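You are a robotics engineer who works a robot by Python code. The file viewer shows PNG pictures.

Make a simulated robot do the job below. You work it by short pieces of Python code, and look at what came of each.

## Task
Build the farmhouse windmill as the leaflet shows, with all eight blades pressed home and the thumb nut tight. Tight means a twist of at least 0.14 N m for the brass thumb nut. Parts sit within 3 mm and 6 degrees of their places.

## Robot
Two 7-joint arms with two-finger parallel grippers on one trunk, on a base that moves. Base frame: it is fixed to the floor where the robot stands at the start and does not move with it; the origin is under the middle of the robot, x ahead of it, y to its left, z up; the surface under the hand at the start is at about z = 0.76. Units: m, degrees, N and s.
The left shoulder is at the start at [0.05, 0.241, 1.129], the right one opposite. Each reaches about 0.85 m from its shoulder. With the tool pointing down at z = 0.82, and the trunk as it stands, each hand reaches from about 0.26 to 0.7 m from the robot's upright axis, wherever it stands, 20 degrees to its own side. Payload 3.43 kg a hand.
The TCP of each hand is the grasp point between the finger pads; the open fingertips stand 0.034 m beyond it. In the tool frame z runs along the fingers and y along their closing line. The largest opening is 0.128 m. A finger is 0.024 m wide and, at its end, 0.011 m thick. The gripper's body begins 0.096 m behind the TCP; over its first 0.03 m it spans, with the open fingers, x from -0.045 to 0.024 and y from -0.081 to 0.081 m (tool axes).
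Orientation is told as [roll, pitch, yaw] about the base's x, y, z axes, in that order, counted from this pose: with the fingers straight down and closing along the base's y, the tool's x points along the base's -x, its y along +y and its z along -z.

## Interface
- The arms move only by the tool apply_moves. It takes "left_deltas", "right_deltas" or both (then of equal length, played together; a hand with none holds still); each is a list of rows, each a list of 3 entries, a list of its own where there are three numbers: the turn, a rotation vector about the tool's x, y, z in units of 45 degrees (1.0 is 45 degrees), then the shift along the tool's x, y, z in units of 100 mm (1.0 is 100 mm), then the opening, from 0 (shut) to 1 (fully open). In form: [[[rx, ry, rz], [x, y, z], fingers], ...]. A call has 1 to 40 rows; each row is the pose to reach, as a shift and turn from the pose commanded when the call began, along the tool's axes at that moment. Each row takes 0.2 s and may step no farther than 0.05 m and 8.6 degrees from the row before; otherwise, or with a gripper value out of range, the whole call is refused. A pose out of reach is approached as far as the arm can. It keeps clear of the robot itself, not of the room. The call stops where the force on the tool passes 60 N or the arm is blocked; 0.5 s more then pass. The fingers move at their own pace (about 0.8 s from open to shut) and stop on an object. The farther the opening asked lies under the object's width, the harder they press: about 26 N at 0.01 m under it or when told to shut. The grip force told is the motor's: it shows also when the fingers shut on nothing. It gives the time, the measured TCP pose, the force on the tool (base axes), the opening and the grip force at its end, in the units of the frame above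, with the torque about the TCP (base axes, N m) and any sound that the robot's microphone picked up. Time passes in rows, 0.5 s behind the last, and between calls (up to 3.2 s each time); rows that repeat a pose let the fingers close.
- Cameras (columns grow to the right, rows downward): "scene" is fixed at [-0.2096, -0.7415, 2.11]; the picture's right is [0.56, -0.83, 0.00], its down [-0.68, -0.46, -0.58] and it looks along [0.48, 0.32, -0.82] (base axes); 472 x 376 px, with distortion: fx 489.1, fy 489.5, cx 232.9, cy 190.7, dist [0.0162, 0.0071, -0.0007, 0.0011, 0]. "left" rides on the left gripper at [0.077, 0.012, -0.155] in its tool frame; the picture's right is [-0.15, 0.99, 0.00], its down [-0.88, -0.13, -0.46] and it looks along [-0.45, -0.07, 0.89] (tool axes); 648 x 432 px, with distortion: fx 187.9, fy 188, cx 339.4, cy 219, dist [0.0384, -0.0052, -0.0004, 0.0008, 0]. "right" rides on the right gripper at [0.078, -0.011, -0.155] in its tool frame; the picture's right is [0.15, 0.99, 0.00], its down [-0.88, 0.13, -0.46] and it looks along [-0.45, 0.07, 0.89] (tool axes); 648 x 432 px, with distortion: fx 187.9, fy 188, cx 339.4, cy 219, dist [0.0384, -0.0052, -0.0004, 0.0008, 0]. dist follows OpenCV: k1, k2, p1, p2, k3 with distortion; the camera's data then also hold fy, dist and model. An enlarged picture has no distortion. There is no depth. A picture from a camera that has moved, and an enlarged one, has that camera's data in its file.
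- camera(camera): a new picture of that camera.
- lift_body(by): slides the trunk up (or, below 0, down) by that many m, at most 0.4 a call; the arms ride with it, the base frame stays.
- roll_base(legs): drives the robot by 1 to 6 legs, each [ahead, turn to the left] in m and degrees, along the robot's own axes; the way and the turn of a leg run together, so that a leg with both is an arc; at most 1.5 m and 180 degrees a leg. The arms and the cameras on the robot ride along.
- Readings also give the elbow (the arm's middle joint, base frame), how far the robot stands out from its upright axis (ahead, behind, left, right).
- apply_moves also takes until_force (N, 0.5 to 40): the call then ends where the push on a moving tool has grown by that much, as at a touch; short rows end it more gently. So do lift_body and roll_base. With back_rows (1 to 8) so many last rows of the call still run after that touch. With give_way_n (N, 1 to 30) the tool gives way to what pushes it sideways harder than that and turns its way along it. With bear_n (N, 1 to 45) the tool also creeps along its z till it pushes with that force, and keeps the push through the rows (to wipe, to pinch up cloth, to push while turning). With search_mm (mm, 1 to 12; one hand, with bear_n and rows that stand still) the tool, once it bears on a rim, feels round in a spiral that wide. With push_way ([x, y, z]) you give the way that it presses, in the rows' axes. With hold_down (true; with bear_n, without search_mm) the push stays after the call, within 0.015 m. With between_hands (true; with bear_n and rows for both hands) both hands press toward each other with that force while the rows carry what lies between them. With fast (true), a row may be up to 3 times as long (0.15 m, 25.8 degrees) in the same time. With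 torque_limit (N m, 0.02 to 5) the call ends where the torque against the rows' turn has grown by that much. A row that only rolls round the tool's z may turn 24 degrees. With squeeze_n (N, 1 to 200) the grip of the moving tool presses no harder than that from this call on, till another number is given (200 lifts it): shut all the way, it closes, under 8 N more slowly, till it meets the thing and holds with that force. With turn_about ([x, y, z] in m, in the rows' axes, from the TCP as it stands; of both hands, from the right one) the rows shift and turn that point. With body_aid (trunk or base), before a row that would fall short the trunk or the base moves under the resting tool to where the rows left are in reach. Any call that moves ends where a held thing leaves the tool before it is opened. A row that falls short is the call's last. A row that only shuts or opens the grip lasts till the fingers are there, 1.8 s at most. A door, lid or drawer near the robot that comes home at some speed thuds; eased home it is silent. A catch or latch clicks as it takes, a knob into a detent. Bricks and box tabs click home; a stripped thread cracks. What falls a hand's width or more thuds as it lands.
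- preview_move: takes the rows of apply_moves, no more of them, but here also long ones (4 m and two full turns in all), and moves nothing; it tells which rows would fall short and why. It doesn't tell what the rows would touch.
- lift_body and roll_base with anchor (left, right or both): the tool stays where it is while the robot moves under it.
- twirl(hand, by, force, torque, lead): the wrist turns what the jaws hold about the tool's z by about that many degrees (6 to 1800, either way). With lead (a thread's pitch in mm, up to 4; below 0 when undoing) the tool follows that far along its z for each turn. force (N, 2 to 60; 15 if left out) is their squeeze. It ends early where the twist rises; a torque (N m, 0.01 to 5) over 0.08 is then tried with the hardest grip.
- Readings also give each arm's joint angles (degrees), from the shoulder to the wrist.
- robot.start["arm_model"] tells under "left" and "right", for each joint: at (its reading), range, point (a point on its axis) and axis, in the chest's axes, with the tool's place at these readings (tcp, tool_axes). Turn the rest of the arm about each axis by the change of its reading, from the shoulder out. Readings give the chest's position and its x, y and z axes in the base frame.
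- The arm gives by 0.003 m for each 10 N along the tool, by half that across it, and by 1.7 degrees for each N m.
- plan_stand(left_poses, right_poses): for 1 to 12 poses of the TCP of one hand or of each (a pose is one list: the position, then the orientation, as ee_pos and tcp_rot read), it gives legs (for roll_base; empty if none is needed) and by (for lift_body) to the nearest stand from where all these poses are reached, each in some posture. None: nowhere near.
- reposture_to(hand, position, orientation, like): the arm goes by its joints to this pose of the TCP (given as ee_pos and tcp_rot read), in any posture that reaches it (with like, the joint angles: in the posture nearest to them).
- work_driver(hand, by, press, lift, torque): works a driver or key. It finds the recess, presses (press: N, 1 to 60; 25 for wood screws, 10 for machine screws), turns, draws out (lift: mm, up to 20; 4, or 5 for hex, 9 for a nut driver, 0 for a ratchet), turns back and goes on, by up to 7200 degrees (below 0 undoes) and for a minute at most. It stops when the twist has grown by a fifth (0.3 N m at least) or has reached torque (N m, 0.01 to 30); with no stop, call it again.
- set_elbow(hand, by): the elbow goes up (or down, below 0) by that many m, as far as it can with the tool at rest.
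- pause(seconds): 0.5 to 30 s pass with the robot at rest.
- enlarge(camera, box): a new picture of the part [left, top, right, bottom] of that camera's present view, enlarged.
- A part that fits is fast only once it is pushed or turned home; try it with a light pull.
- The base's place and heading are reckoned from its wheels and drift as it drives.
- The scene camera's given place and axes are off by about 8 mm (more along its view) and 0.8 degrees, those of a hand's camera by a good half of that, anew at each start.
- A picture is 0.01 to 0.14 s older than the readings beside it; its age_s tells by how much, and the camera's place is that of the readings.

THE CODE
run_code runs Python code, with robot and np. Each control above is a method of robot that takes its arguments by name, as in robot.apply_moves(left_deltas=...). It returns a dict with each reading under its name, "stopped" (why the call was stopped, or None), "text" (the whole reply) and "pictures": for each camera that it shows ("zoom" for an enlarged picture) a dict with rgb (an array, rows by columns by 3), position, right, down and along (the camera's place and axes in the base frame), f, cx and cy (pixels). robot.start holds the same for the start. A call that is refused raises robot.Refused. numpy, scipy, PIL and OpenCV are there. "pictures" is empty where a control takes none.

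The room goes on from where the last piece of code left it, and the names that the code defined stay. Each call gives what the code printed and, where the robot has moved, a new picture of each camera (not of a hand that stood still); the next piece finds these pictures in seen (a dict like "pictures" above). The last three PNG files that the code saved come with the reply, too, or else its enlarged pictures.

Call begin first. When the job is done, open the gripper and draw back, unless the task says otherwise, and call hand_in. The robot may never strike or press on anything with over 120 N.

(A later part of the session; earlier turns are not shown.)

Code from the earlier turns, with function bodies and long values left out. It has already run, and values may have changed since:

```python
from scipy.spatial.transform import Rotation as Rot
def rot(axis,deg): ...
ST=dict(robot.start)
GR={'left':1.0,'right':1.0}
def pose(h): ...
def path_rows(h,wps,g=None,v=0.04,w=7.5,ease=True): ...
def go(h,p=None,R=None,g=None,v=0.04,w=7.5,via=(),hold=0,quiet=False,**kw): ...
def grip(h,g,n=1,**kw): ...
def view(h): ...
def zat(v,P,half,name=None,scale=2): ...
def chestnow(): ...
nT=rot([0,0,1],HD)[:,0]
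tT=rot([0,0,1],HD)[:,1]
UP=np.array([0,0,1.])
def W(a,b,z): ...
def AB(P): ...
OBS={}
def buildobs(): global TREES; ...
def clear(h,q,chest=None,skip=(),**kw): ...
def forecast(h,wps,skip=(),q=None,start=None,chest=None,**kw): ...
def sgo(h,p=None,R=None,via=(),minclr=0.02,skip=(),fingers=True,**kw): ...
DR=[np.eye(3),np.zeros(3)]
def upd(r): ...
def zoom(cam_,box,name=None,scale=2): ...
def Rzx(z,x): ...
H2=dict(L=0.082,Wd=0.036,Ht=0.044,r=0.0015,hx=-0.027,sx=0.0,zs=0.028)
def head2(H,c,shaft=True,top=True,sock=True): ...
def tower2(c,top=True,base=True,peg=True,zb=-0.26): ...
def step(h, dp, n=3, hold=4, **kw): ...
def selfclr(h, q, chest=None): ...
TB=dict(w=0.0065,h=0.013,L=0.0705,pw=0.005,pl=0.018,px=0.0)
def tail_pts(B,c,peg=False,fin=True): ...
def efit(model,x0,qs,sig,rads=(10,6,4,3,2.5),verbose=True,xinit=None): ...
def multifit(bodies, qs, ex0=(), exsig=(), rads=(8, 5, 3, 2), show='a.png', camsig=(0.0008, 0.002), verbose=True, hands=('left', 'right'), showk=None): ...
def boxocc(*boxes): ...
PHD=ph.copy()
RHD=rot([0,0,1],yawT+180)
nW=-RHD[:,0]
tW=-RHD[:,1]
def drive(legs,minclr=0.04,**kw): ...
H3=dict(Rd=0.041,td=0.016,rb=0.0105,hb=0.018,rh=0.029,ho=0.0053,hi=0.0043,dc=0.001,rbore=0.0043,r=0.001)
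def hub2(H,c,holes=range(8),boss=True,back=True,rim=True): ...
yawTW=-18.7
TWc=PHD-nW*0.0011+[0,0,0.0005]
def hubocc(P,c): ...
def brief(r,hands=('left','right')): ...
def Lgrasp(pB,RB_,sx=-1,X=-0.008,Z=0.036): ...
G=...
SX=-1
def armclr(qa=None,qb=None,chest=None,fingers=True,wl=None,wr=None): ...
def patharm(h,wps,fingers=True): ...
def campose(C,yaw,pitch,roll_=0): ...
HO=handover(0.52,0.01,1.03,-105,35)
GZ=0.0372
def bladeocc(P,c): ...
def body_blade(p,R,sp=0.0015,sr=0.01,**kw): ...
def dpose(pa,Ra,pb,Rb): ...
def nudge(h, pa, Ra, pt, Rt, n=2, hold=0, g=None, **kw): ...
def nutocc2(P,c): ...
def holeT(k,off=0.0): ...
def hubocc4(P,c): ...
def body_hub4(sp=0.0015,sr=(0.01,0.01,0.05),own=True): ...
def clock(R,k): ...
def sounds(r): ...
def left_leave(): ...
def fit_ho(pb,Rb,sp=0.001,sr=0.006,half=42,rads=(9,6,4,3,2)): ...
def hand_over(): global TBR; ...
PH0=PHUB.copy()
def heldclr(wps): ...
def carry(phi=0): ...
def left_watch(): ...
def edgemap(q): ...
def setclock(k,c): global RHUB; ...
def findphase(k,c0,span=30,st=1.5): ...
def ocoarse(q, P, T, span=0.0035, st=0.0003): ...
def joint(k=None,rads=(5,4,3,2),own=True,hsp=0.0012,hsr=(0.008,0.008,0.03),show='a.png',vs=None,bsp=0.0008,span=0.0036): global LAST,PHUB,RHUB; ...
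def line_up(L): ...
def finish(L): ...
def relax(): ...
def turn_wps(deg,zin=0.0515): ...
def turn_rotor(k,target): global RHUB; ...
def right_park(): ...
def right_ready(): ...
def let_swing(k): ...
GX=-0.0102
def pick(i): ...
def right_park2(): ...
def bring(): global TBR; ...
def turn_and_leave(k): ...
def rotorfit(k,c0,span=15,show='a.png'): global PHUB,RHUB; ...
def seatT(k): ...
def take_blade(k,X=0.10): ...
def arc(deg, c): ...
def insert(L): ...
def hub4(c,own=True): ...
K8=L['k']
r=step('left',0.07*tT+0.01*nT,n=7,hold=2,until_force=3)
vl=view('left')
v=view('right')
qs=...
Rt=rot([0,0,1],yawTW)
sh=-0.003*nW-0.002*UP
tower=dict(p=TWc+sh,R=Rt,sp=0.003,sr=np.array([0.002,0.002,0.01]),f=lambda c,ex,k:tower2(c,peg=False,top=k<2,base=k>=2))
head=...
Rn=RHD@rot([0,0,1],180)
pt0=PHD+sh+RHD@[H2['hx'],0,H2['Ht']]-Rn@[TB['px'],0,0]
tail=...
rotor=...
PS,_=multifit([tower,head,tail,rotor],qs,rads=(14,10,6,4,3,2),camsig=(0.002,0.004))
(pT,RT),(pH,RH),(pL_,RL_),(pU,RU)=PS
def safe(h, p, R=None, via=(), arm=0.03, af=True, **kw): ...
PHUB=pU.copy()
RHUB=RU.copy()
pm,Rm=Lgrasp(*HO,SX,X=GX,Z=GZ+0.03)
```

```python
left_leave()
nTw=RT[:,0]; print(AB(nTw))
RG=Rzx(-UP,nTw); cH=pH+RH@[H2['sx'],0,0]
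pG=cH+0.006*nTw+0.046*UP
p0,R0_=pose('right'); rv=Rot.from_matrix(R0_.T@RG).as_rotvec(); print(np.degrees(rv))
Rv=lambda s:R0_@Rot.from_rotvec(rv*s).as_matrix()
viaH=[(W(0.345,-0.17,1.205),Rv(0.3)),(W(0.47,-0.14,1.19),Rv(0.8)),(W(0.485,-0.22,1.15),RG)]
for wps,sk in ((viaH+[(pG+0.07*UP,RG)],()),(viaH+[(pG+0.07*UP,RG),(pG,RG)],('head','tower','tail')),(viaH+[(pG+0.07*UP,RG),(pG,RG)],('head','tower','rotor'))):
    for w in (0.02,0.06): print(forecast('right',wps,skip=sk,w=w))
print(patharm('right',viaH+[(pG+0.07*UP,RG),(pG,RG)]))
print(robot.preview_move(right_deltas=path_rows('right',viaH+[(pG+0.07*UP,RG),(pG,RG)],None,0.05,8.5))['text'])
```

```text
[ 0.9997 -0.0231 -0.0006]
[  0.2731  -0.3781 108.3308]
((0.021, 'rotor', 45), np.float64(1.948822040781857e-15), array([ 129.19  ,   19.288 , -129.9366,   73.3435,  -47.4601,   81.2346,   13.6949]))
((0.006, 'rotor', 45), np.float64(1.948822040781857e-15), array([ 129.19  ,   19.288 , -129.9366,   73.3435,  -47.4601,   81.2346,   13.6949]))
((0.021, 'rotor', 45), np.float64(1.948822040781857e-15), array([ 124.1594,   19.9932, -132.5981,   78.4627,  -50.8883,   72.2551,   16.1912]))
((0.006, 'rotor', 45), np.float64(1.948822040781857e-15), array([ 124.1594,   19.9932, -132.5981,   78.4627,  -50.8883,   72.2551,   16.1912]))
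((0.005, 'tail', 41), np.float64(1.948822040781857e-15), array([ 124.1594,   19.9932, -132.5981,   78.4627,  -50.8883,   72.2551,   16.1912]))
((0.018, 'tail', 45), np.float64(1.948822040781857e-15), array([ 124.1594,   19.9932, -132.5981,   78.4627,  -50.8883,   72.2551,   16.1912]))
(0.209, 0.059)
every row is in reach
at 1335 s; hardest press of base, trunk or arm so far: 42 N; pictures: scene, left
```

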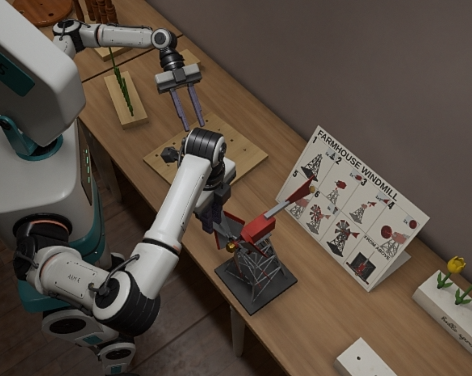

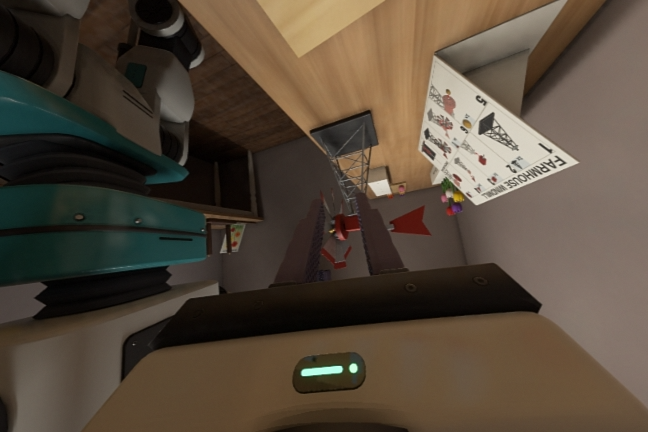

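```python
safe('right',pG+0.07*UP,RG,via=viaH,minclr=0.018,v=0.03,until_force=6)
print(clear('right',ST['right_joint angles'],w=0.064))
assert clear('right',ST['right_joint angles'],w=0.064)[0]>0.015
grip('right',0.5,2)
def fit_head(p,R):
    v=view('right'); q=zat(v,p+[0,0,0.04],50)
    b=dict(p=p,R=R,sp=np.array([0.002,0.002,0.0006]),sr=np.array([0.003,0.003,0.03]),f=lambda c,ex,k:head2(H2,c,sock=False,shaft=False,top=False),occ=boxocc(([-0.042,-0.019,0],[0.042,0.019,0.0455])))
    t=dict(p=p+R@[H2['hx'],0,H2['Ht']]-R@rot([0,0,1],180)@[TB['px'],0,0],R=R@rot([0,0,1],180),sp=0.0015,sr=0.025,f=lambda c,ex,k:tail_pts(TB,c),occ=boxocc(([-0.0075,-0.0075,0],[0.15,0.0075,0.015])))
    PS,_=multifit([b,t],[q],rads=(14,10,6,4,3,2)); pH,RH=PS[0]
    c=pH+RH@[H2['sx'],0,0]; print('socket in tool',np.round(v['Ra'].T@(c-v['pa'])*1000,1),'head yaw on tower %.2f'%np.degrees(np.arctan2(-RH[:,0]@RT[:,1],-RH[:,0]@RT[:,0])),'tool yaw %.2f'%np.degrees(np.arctan2(v['Ra'][:,0]@RT[:,1],v['Ra'][:,0]@RT[:,0])))
    return v,pH,RH
v,pH,RH=fit_head(pH,RH)
```

```text
t=1351.9 stopped=None
 right abz=[ 0.4784 -0.2996  1.1328] rot=[  0.   -0.1 161.4] Fabz=[-0.4 -0.   0.6] M=[ 0.01  0.01 -0.01] w=0.0198 g=0.2 q=[ 126   21 -125   73  -52   84   15]
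  forecast (0.021, 'rotor', 45) now (0.021, 'tail', 45)
(0.03, 'tail', 45)
t=1353.0 stopped=None
 right abz=[ 0.4786 -0.3008  1.1324] rot=[  0.   -0.1 161.4] Fabz=[ 0.1 -1.3  0. ] M=[-0.01 -0.    0.05] w=0.0633 g=0.0 q=[ 126   21 -125   73  -52   84   15]
fit ['76/100 med0.17 in73']
socket in tool [ -8.9  -0.2 114.7] head yaw on tower 2.82 tool yaw 0.35
at 1354 s; hardest press of base, trunk or arm so far: 42 N; pictures: scene, right, a.png
```

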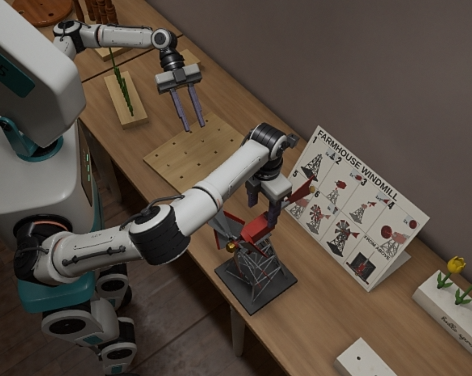

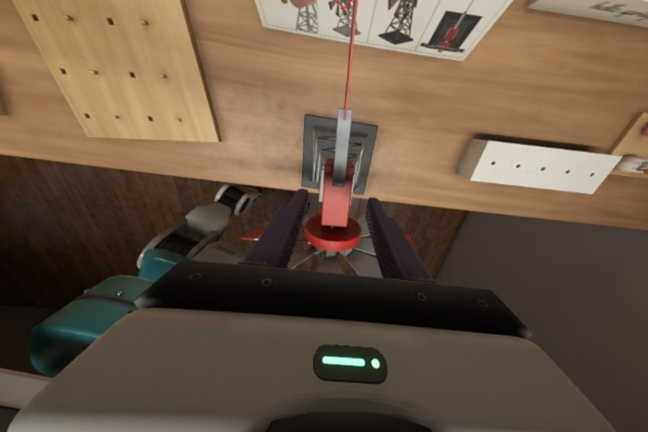

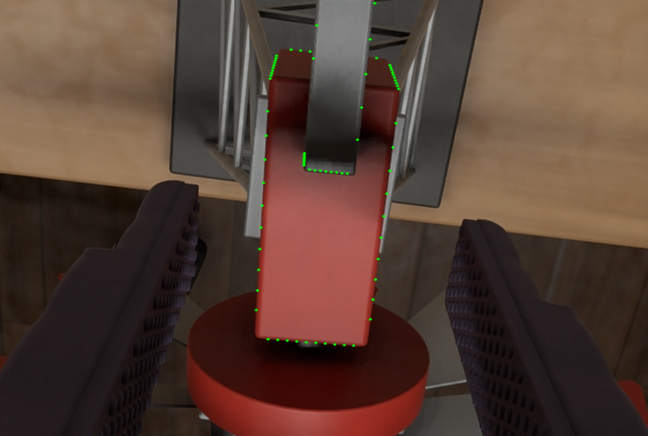

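```python
def head_goal(pH,RH): return pH+RH@[H2['sx'],0,0]+0.007*nTw+0.047*UP,RG
r=nudge('right',v['pa'],v['Ra'],*head_goal(pH,RH),n=6,until_force=4); brief(r,('right',)); assert not r['stopped']
for it in range(4):
    v,pH,RH=fit_head(pH,RH); pt,Rt=head_goal(pH,RH); d,a=dpose(pt,Rt,v['pa'],v['Ra']); print(d,a)
    if abs(d[1])<0.6 and abs(a[2])<0.45: break
    nudge('right',v['pa'],v['Ra'],v['pa']+0.75*(pt-v['pa']),Rt,n=2)
```

```text
t=1356.7 stopped=None
 right abz=[ 0.474  -0.2985  1.064 ] rot=[  0.   -0.1 161. ] Fabz=[ 0.2 -0.3 -0.4] M=[-0.01 -0.03 -0.04] w=0.0633 g=0.1 q=[ 121   23 -127   79  -56   75   19]
fit ['68/99 med0.15 in65']
socket in tool [-4.8  1.4 46.4] head yaw on tower 2.88 tool yaw -0.09
[-2.11 -1.41  0.57] [-0.01 -0.12  0.09]
fit ['68/99 med0.14 in66']
socket in tool [-6.2  0.3 46.6] head yaw on tower 2.82 tool yaw -0.14
[-0.72 -0.24  0.37] [ 0.01 -0.14  0.14]
at 1358 s; hardest press of base, trunk or arm so far: 42 N; pictures: scene, right, a.png
```

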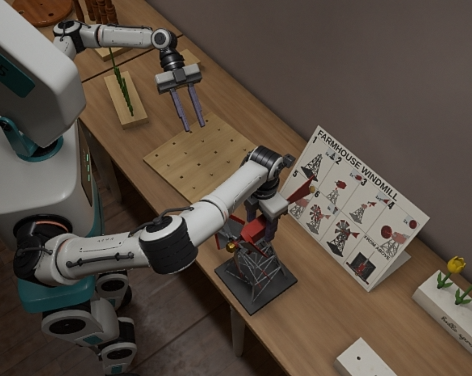

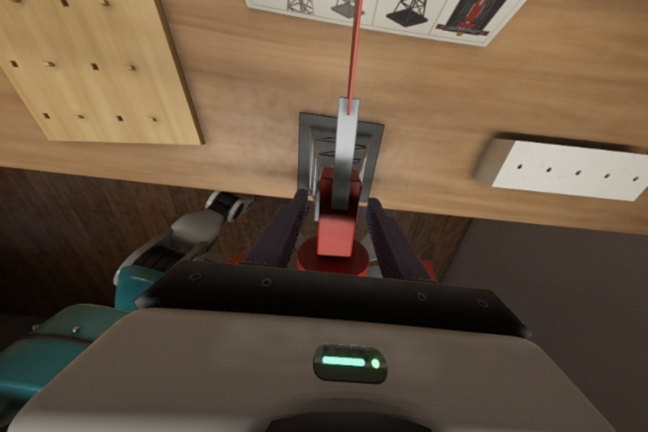

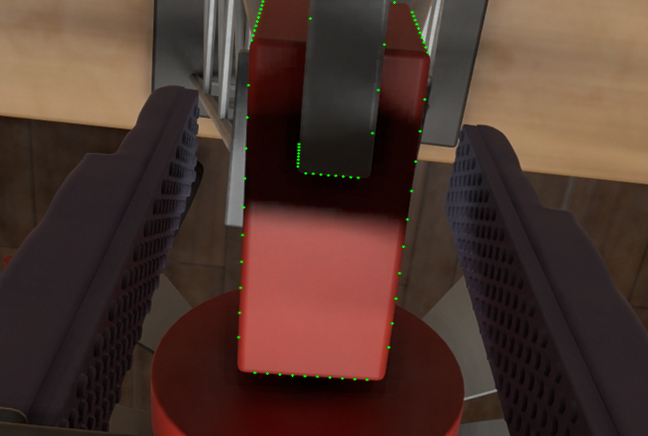

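```python
grip('right',0.33,1)
r=upd(robot.apply_moves(right_deltas=[[[0,0,0],[0,0,0],0.0]]*5,squeeze_n=7)); GR['right']=0; brief(r,('right',))
v,pH,RH=fit_head(pH,RH@rot([0,0,1],-2))
```

```text
t=1359.1 stopped=None
 right abz=[ 0.4742 -0.2997  1.0646] rot=[  0.   -0.1 161. ] Fabz=[-0.  -0.7 -0.3] M=[-0.   -0.02  0.  ] w=0.0427 g=0.1 q=[ 121   22 -127   79  -56   76   19]
t=1361.1 stopped=None
 right abz=[ 0.474  -0.3002  1.0647] rot=[  0.   -0.1 161.1] Fabz=[-0.9 -2.   0. ] M=[-0.04  0.01  0.06] w=0.0363 g=4.8 q=[ 121   23 -127   79  -56   76   19]
fit ['57/91 med0.11 in55']
socket in tool [-6.2 -0.  46.6] head yaw on tower 0.47 tool yaw -0.04
at 1362 s; hardest press of base, trunk or arm so far: 42 N; pictures: scene, right, a.png
```

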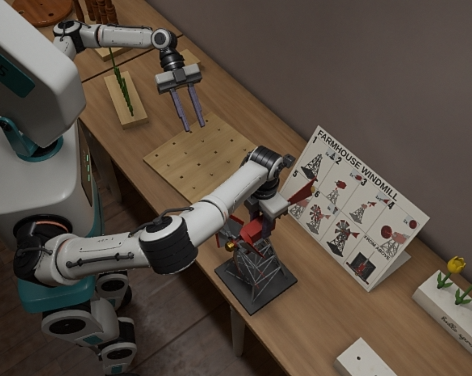

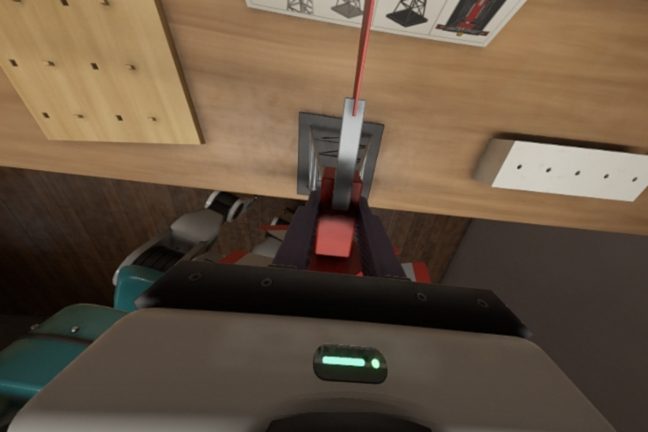

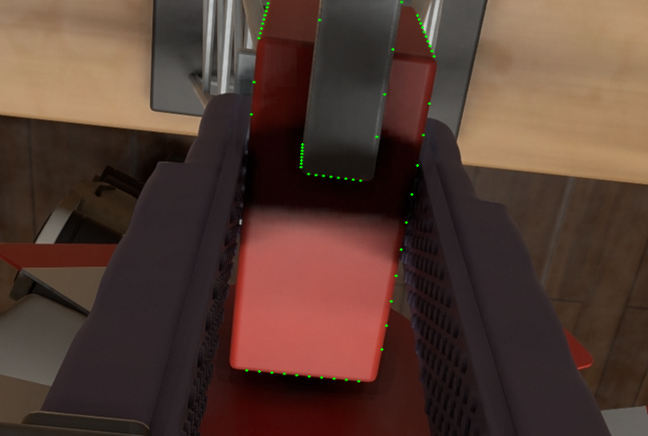

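```python
grip('right',0.33,2); grip('right',0.5,1,squeeze_n=200)
p0,R0_=pose('right'); r=go('right',p0+0.085*UP,R0_,v=0.015,until_force=4); assert not r['stopped']
v,pH,RH=fit_head(pH,RH)
safe('right',W(0.49,-0.10,1.18),RG,via=[(W(0.485,-0.22,1.155),RG)],minclr=0.018,v=0.03,until_force=6)
```

```text
t=1362.4 stopped=None
 right abz=[ 0.4756 -0.2992  1.0644] rot=[  0.   -0.1 161.1] Fabz=[-0.1 -0.7  0.1] M=[0.02 0.01 0.  ] w=0.0423 g=0.1 q=[ 121   22 -127   79  -56   76   19]
t=1363.2 stopped=None
 right abz=[ 0.4756 -0.2993  1.0643] rot=[  0.   -0.1 161.1] Fabz=[0.3 0.5 0. ] M=[-0.02  0.   -0.03] w=0.0642 g=0.0 q=[ 121   22 -127   79  -56   76   19]
t=1367.0 stopped=None
 right abz=[ 0.4752 -0.2982  1.1503] rot=[  0.    0.  161.1] Fabz=[0.5 0.1 0.1] M=[-0.03 -0.01  0.  ] w=0.0642 g=0.1 q=[ 127   22 -122   72  -53   87   16]
fit ['77/100 med0.25 in69']
socket in tool [ -5.7   0.8 131.4] head yaw on tower 0.49 tool yaw -0.00
t=1376.1 stopped=None
 right abz=[ 0.49   -0.102   1.1791] rot=[  0.1  -0.1 161.1] Fabz=[0.3 0.1 0.4] M=[0.01 0.01 0.01] w=0.0642 g=0.1 q=[ 130   -1 -115   68  -44   87   34]
  forecast (0.039, 'tail', 45) now (0.098, 'rotor', 45)
at 1376 s; hardest press of base, trunk or arm so far: 42 N; pictures: scene, right, a.png
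```

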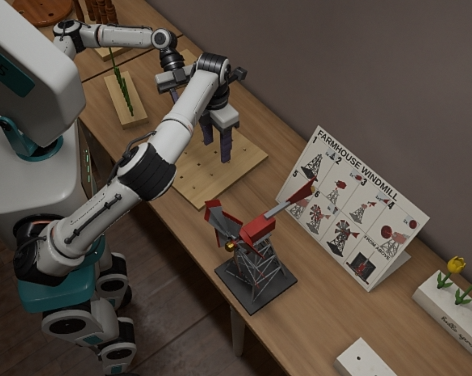

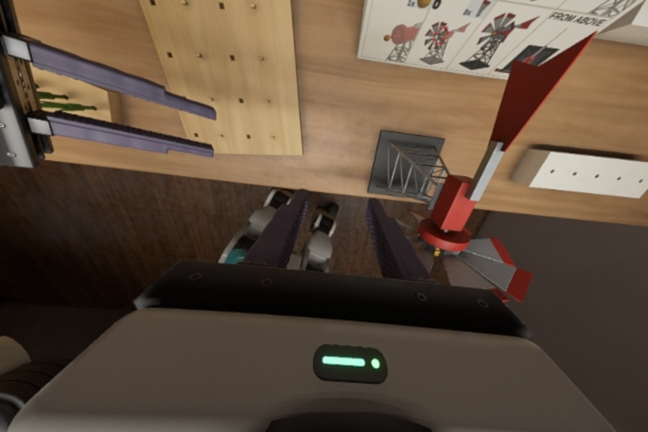

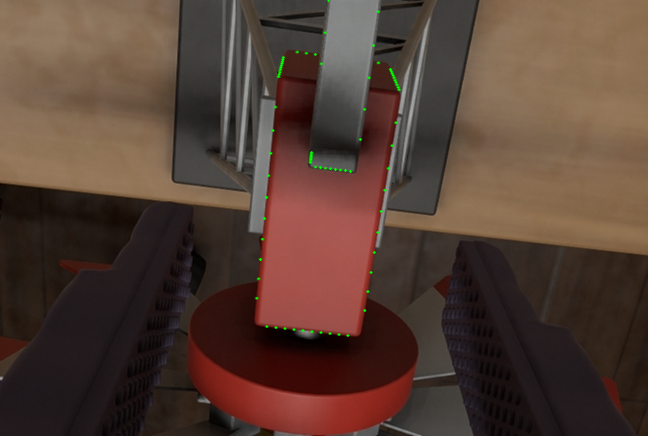

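```python
OBS['rotor']=np.vstack([G@np.array([nW,tW,UP])+PH0,G@np.array([nW,tW,UP])+PH0-0.005*nW]); buildobs()
drive([[-0.33,0]],minclr=0.04)
ch=chestnow()
for C,yaw,pitch in [(W(0.17,-0.10,1.07),-45,27),(W(0.12,-0.08,1.07),-40,27),(W(0.15,-0.05,1.07),-50,27)]:
    p,R=campose(C,yaw,pitch,0); print(np.round(AB(p),2),forecast('left',[(p,R)],w=0.128),patharm('left',[(p,R)]))
```

```text
drive: arms (0.082, 'rotor', 45, 'right') body a range -0.56 0.278 end [ -0.243   0.208 -24.695]
t=1378.4 stopped=None
 left abz=[0.2466 0.2296 1.077 ] rot=[   0.   -55.  -122.2] Fabz=[ 0.1  0.2 -0.2] M=[-0.01 -0.01 -0.02] w=0.0352 g=0.0 q=[ 50  77 -47 109 129 -64 -60]
 right abz=[0.1945 0.0355 1.1783] rot=[  0.   -0.1 161.1] Fabz=[ 0.3  1.  -0.2] M=[0.02 0.04 0.01] w=0.0642 g=0.0 q=[ 130    0 -115   68  -44   87   34]
base [ -0.1648   0.2761 -42.6946] [ -0.2406   0.2133 -25.0946] [0.556, 0.28, 0.605, 0.299]
[ 0.28 -0.23  1.07] ((0.016, 'rotor', 45), np.float64(2.824529202658358e-14), array([ 68.5227, -11.8175, -67.8143,  63.2511,   9.7465, -60.4036,  55.546 ])) (-0.05, 0.073)
[ 0.25 -0.2   1.07] ((0.059, 'rotor', 45), np.float64(4.620186115823814e-14), array([ 65.4403, -10.0637, -70.0968,  76.0769,   4.2746, -73.9758,  62.6526])) (-0.039, 0.07)
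[ 0.25 -0.19  1.07] ((0.046, 'rotor', 45), np.float64(4.065570354946993e-14), array([ 64.369 ,  -2.3689, -68.1543,  82.5303,  11.5194, -65.6098,  53.7281])) (-0.05, 0.078)
at 1378 s; hardest press of base, trunk or arm so far: 42 N; pictures: scene, right, left
```

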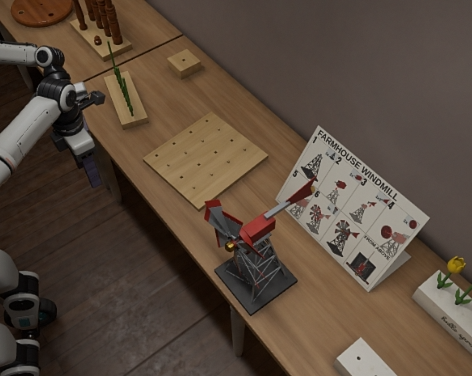

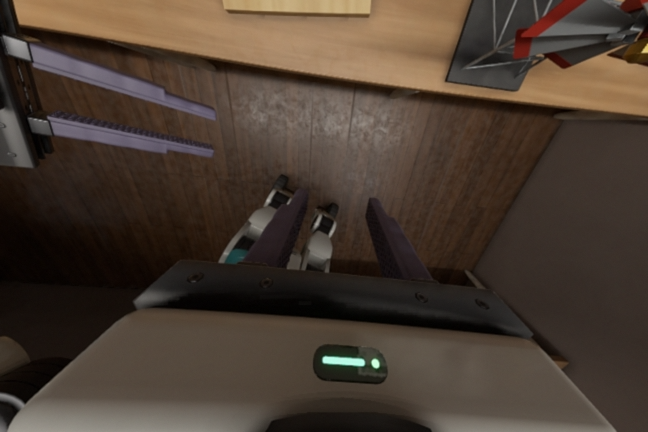

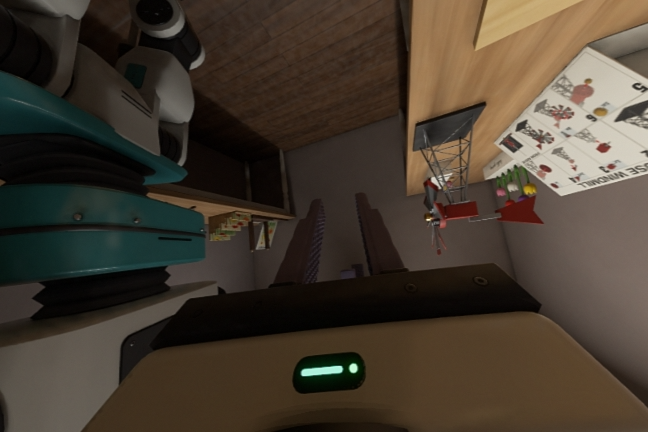

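```python
Rf=Rzx(rot(UP,-8)@nT,UP); pf=W(0.18,-0.27,1.035)
p0,R0_=pose('right'); rv=Rot.from_matrix(R0_.T@Rf).as_rotvec(); viaF=[(W(0.17,-0.12,1.10),R0_@Rot.from_rotvec(rv*0.5).as_matrix())]
c=forecast('right',viaF+[(pf,Rf)],w=0.128); print(c,patharm('right',viaF+[(pf,Rf)]))
safe('right',pf,Rf,via=viaF,g=1.0,minclr=0.08)
print(AB(ST['right_elbow']),selfclr('right',ST['right_joint angles']))
v=view('right'); zat(v,PH0,92,'z1.png'); zat(v,PH0,30,'z2.png');
```

```text
((0.172, 'shaft', 45), np.float64(0.3187693715994884), array([  61.2221,   72.0918,  -93.7865,  132.136 , -163.5   ,   49.9551,  113.3121])) (0.157, 0.059)
t=1381.7 stopped=None
 right abz=[ 0.1751 -0.187   1.0727] rot=[  2.9  65.7 158.7] Fabz=[ 0.1 -0.4 -0.5] M=[0.03 0.02 0.05] w=0.1275 g=0.0 q=[  95   64 -107  130 -164   47   82]
  | right hand out of reach, approached as far as the arm can: row 11 (row 11: joint 5 at its end (1 is at the shoulder); short by 0.02 m and 5.0 degrees)
  forecast (0.17, 'rotor', 44) now (0.165, 'shaft', 45)
[-0.2748 -0.3395  1.2297] 0.1590492099724352
at 1382 s; hardest press of base, trunk or arm so far: 42 N; pictures: scene, right, z1.png, z2.png
```

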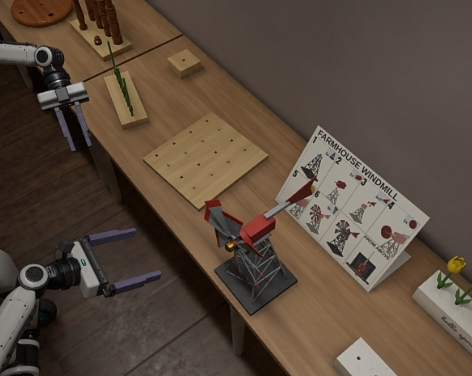

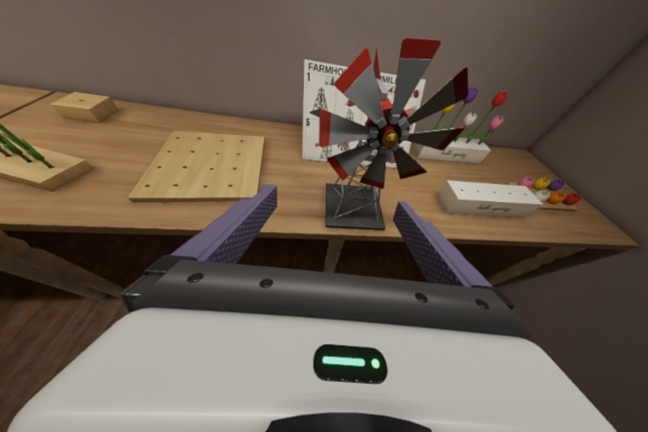

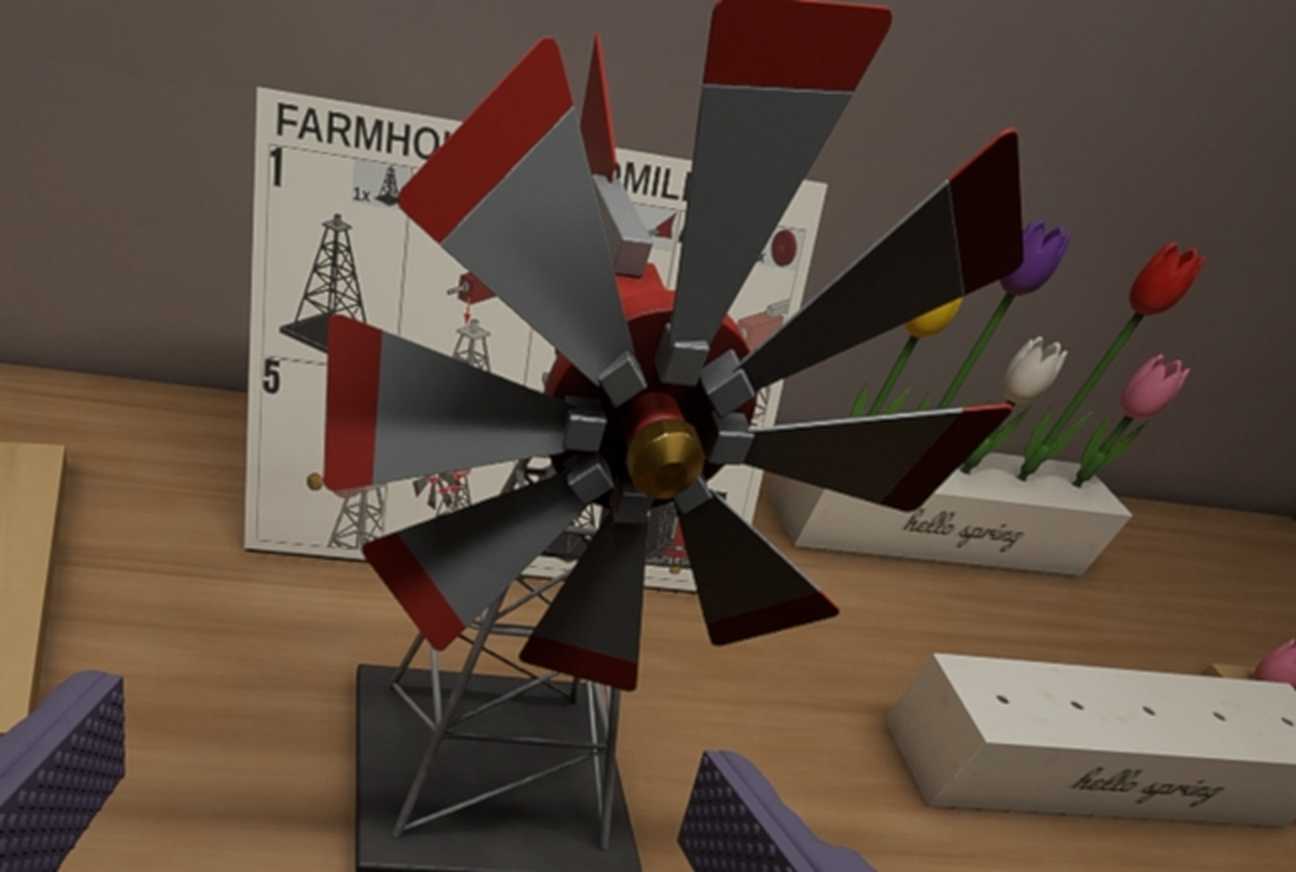

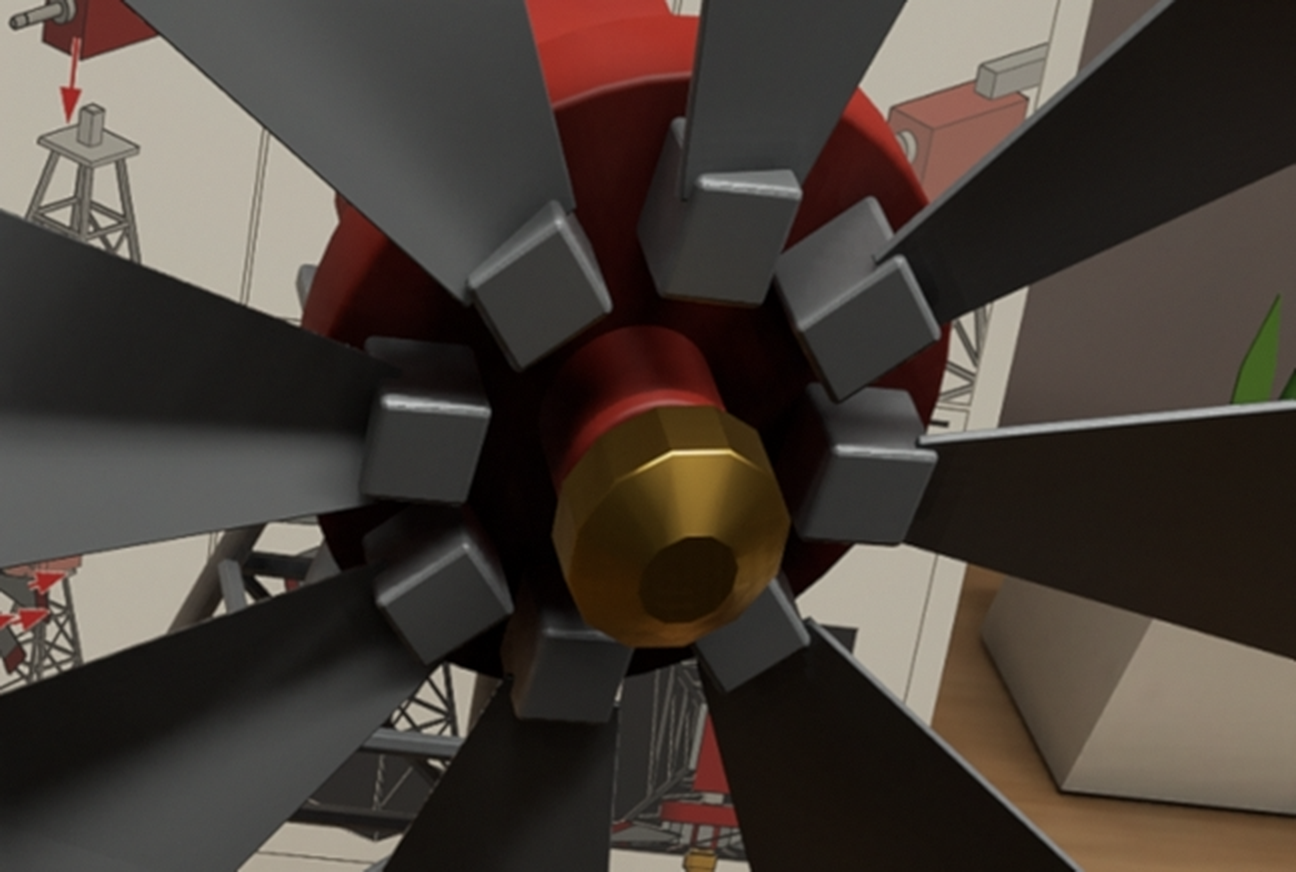

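```python
assert clear('left',ST['left_joint angles'],w=0.128)[0]>0.05 and armclr(wl=0.128)>0.05
grip('left',1.0,1)
v=view('right'); qs=[zat(v,PH0+0.01*UP,100),zat(v,PH0,34)]
OWNPLATE=True
PHUB=PH0.copy(); RHUB=Rzx(-nTw,RHUB[:,0])
P,T,U=hub4(RHUB.T@(qs[0]['position']-PHUB)); s=ocoarse(qs[0],(P@RHUB.T+PHUB)[U],(T@RHUB.T)[U],span=0.012,st=0.0008); print(s); PHUB=PHUB+s[0]
(H,),_=multifit([body_hub4(0.004,(0.03,0.03,0.05))],qs,rads=(10,7,5,3,2),show='a.png'); PHUB,RHUB=H
print('top blade at %.1f deg'%clock(RHUB,K8))
for k in range(8):
    pb,Rb=seatT(k)
    def oc(P,c,k=k):
        o=hubocc(P,c)|nutocc2(P,c)
        for j in range(8):
            if j!=k: t,Rk=holeT(j); o|=bladeocc((P-t)@Rk,Rk.T@(c-t))
        return o
    fixed=dict(p=PHUB,R=RHUB,sp=1e-6,sr=1e-6,f=lambda c,ex,k_:hub2(H3,c,holes=(),boss=False,rim=False,back=False),occ=oc)
    PS,_=multifit([body_blade(pb,Rb,sp=0.0015,sr=0.02,peg=False,crease=True),fixed],qs,rads=(7,5,3,2),show=None,verbose=False)
    print(k,'clock %.0f'%clock(RHUB,k),*dpose(pb,Rb,*PS[0]),'inl %.2f'%efit.inl)
zoom('scene',[90,40,472,376],'z1.png')
r=upd(robot.pause(seconds=2)); print(r['text'])
```

```text
t=1384.0 stopped=None
 left abz=[0.2459 0.2302 1.0783] rot=[   0.1  -55.  -122.3] Fabz=[ 0.   0.  -0.4] M=[ 0.01 -0.02  0.02] w=0.1280 g=0.1 q=[ 50  77 -47 109 129 -64 -60]
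(array([0.0026, 0.002 , 0.0014]), 1.58, 1.56)
fit ['800/811 med0.42 in616', '385/811 med0.71 in253']
top blade at -1.7 deg
0 clock -92 [ 0.2  -0.05 -0.06] [-1.11 -0.61  0.36] inl 0.75
1 clock -137 [ 0.35  0.71 -1.11] [-1.22 -0.47 -1.02] inl 0.72
2 clock 178 [ 0.81  0.07 -1.21] [ 0.74 -0.59  1.5 ] inl 0.61
3 clock 133 [ 1.14 -0.31 -1.43] [ 2.14 -0.52  0.54] inl 0.69
4 clock 88 [ 0.51 -0.42 -0.9 ] [ 1.65 -0.08  0.67] inl 0.71
5 clock 43 [ 0.29 -1.2  -1.79] [ 1.15  0.14 -0.51] inl 0.69
6 clock -2 [-0.26  0.24 -0.16] [ 0.09 -0.35 -0.1 ] inl 0.59
7 clock -47 [-0.01 -0.07 -0.19] [-0.04 -0.28 -0.74] inl 0.62
time: 1386.5
left_ee_pos: [0.3116, 0.1428, 1.0783]
left_tcp_rot: [0.1, -55.0, -119.4]
left_force: [-1.1, -0.9, 0.3]
left_mean force: [-0.03, 0.08, 0.06]
left_moment: [-0.01, 0.0, 0.0]
left_gripper_width: 0.128
left_grasp_force: 0.1
left_joint angles: [50.1, 76.7, -46.6, 109.0, 128.7, -63.7, -59.7]
left_elbow: [0.2784, 0.5802, 1.1801]
right_ee_pos: [0.1371, -0.2428, 1.0727]
right_tcp_rot: [2.9, 65.7, 161.6]
right_force: [-0.8, 0.5, -0.5]
right_mean force: [0.1, 0.03, -0.13]
right_moment: [0.01, 0.02, -0.01]
right_gripper_width: 0.1275
right_grasp_force: 0.0
right_joint angles: [94.6, 64.5, -107.2, 130.4, -164.3, 47.4, 81.6]
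right_elbow: [-0.3361, -0.2792, 1.2305]
trunk travel left (down, up): [-0.396, 0.005]
robot x, y, heading: [-0.1637, 0.2504, -39.8]
stands out: [0.599, 0.28, 0.605, 0.576]
chest position: [-0.1617, 0.2447, 1.2243]
chest axes: [[0.7707, -0.6372, 0.0], [0.6372, 0.7707, 0.0], [0.0, 0.0, 1.0]]
hardest press of base, trunk or arm so far: 42 N
stops so far: 1
at 1387 s; hardest press of base, trunk or arm so far: 42 N; pictures: scene, left, a.png, z1.png
```

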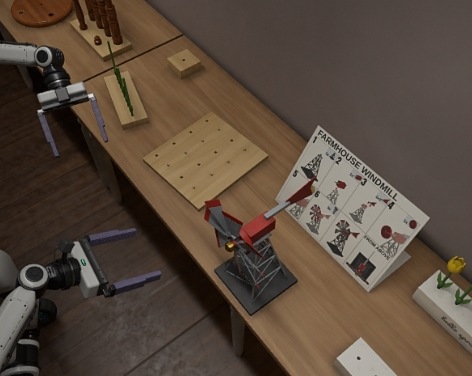

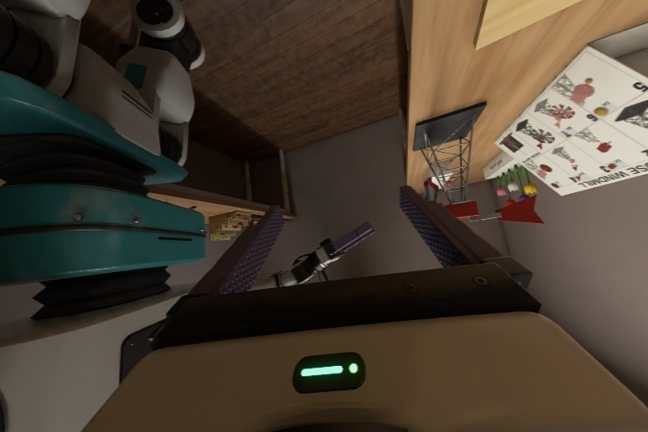

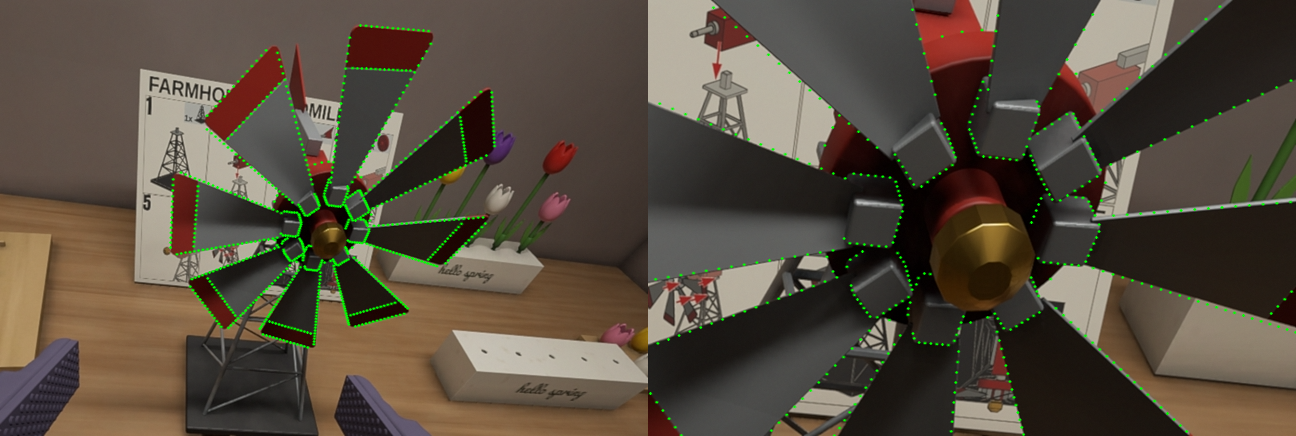

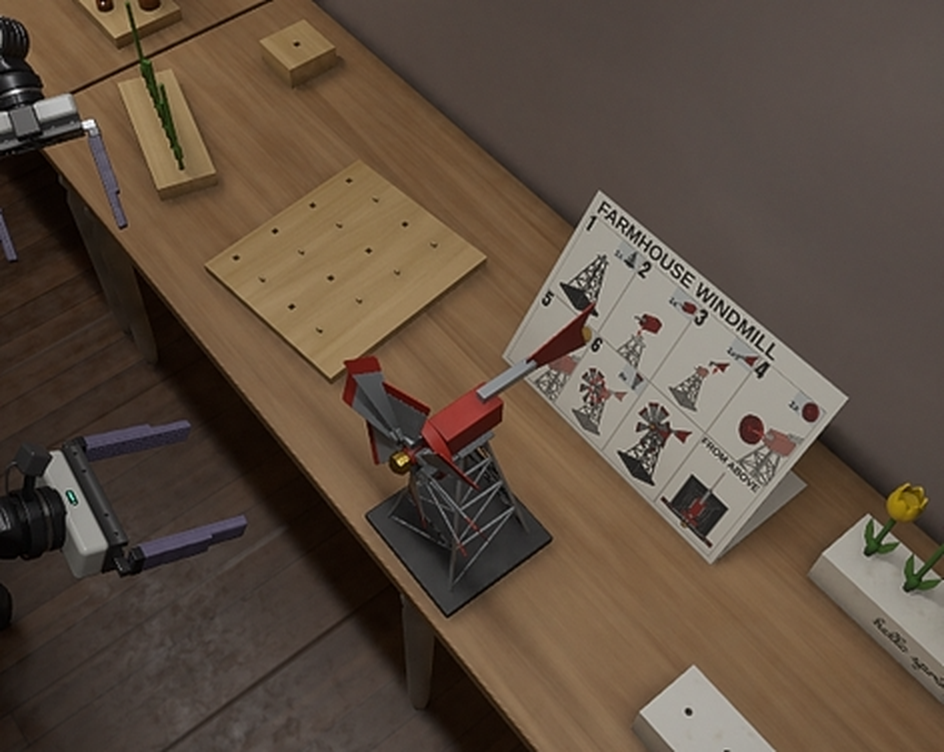

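Request:
hand_in()

```text
Handed in.
```

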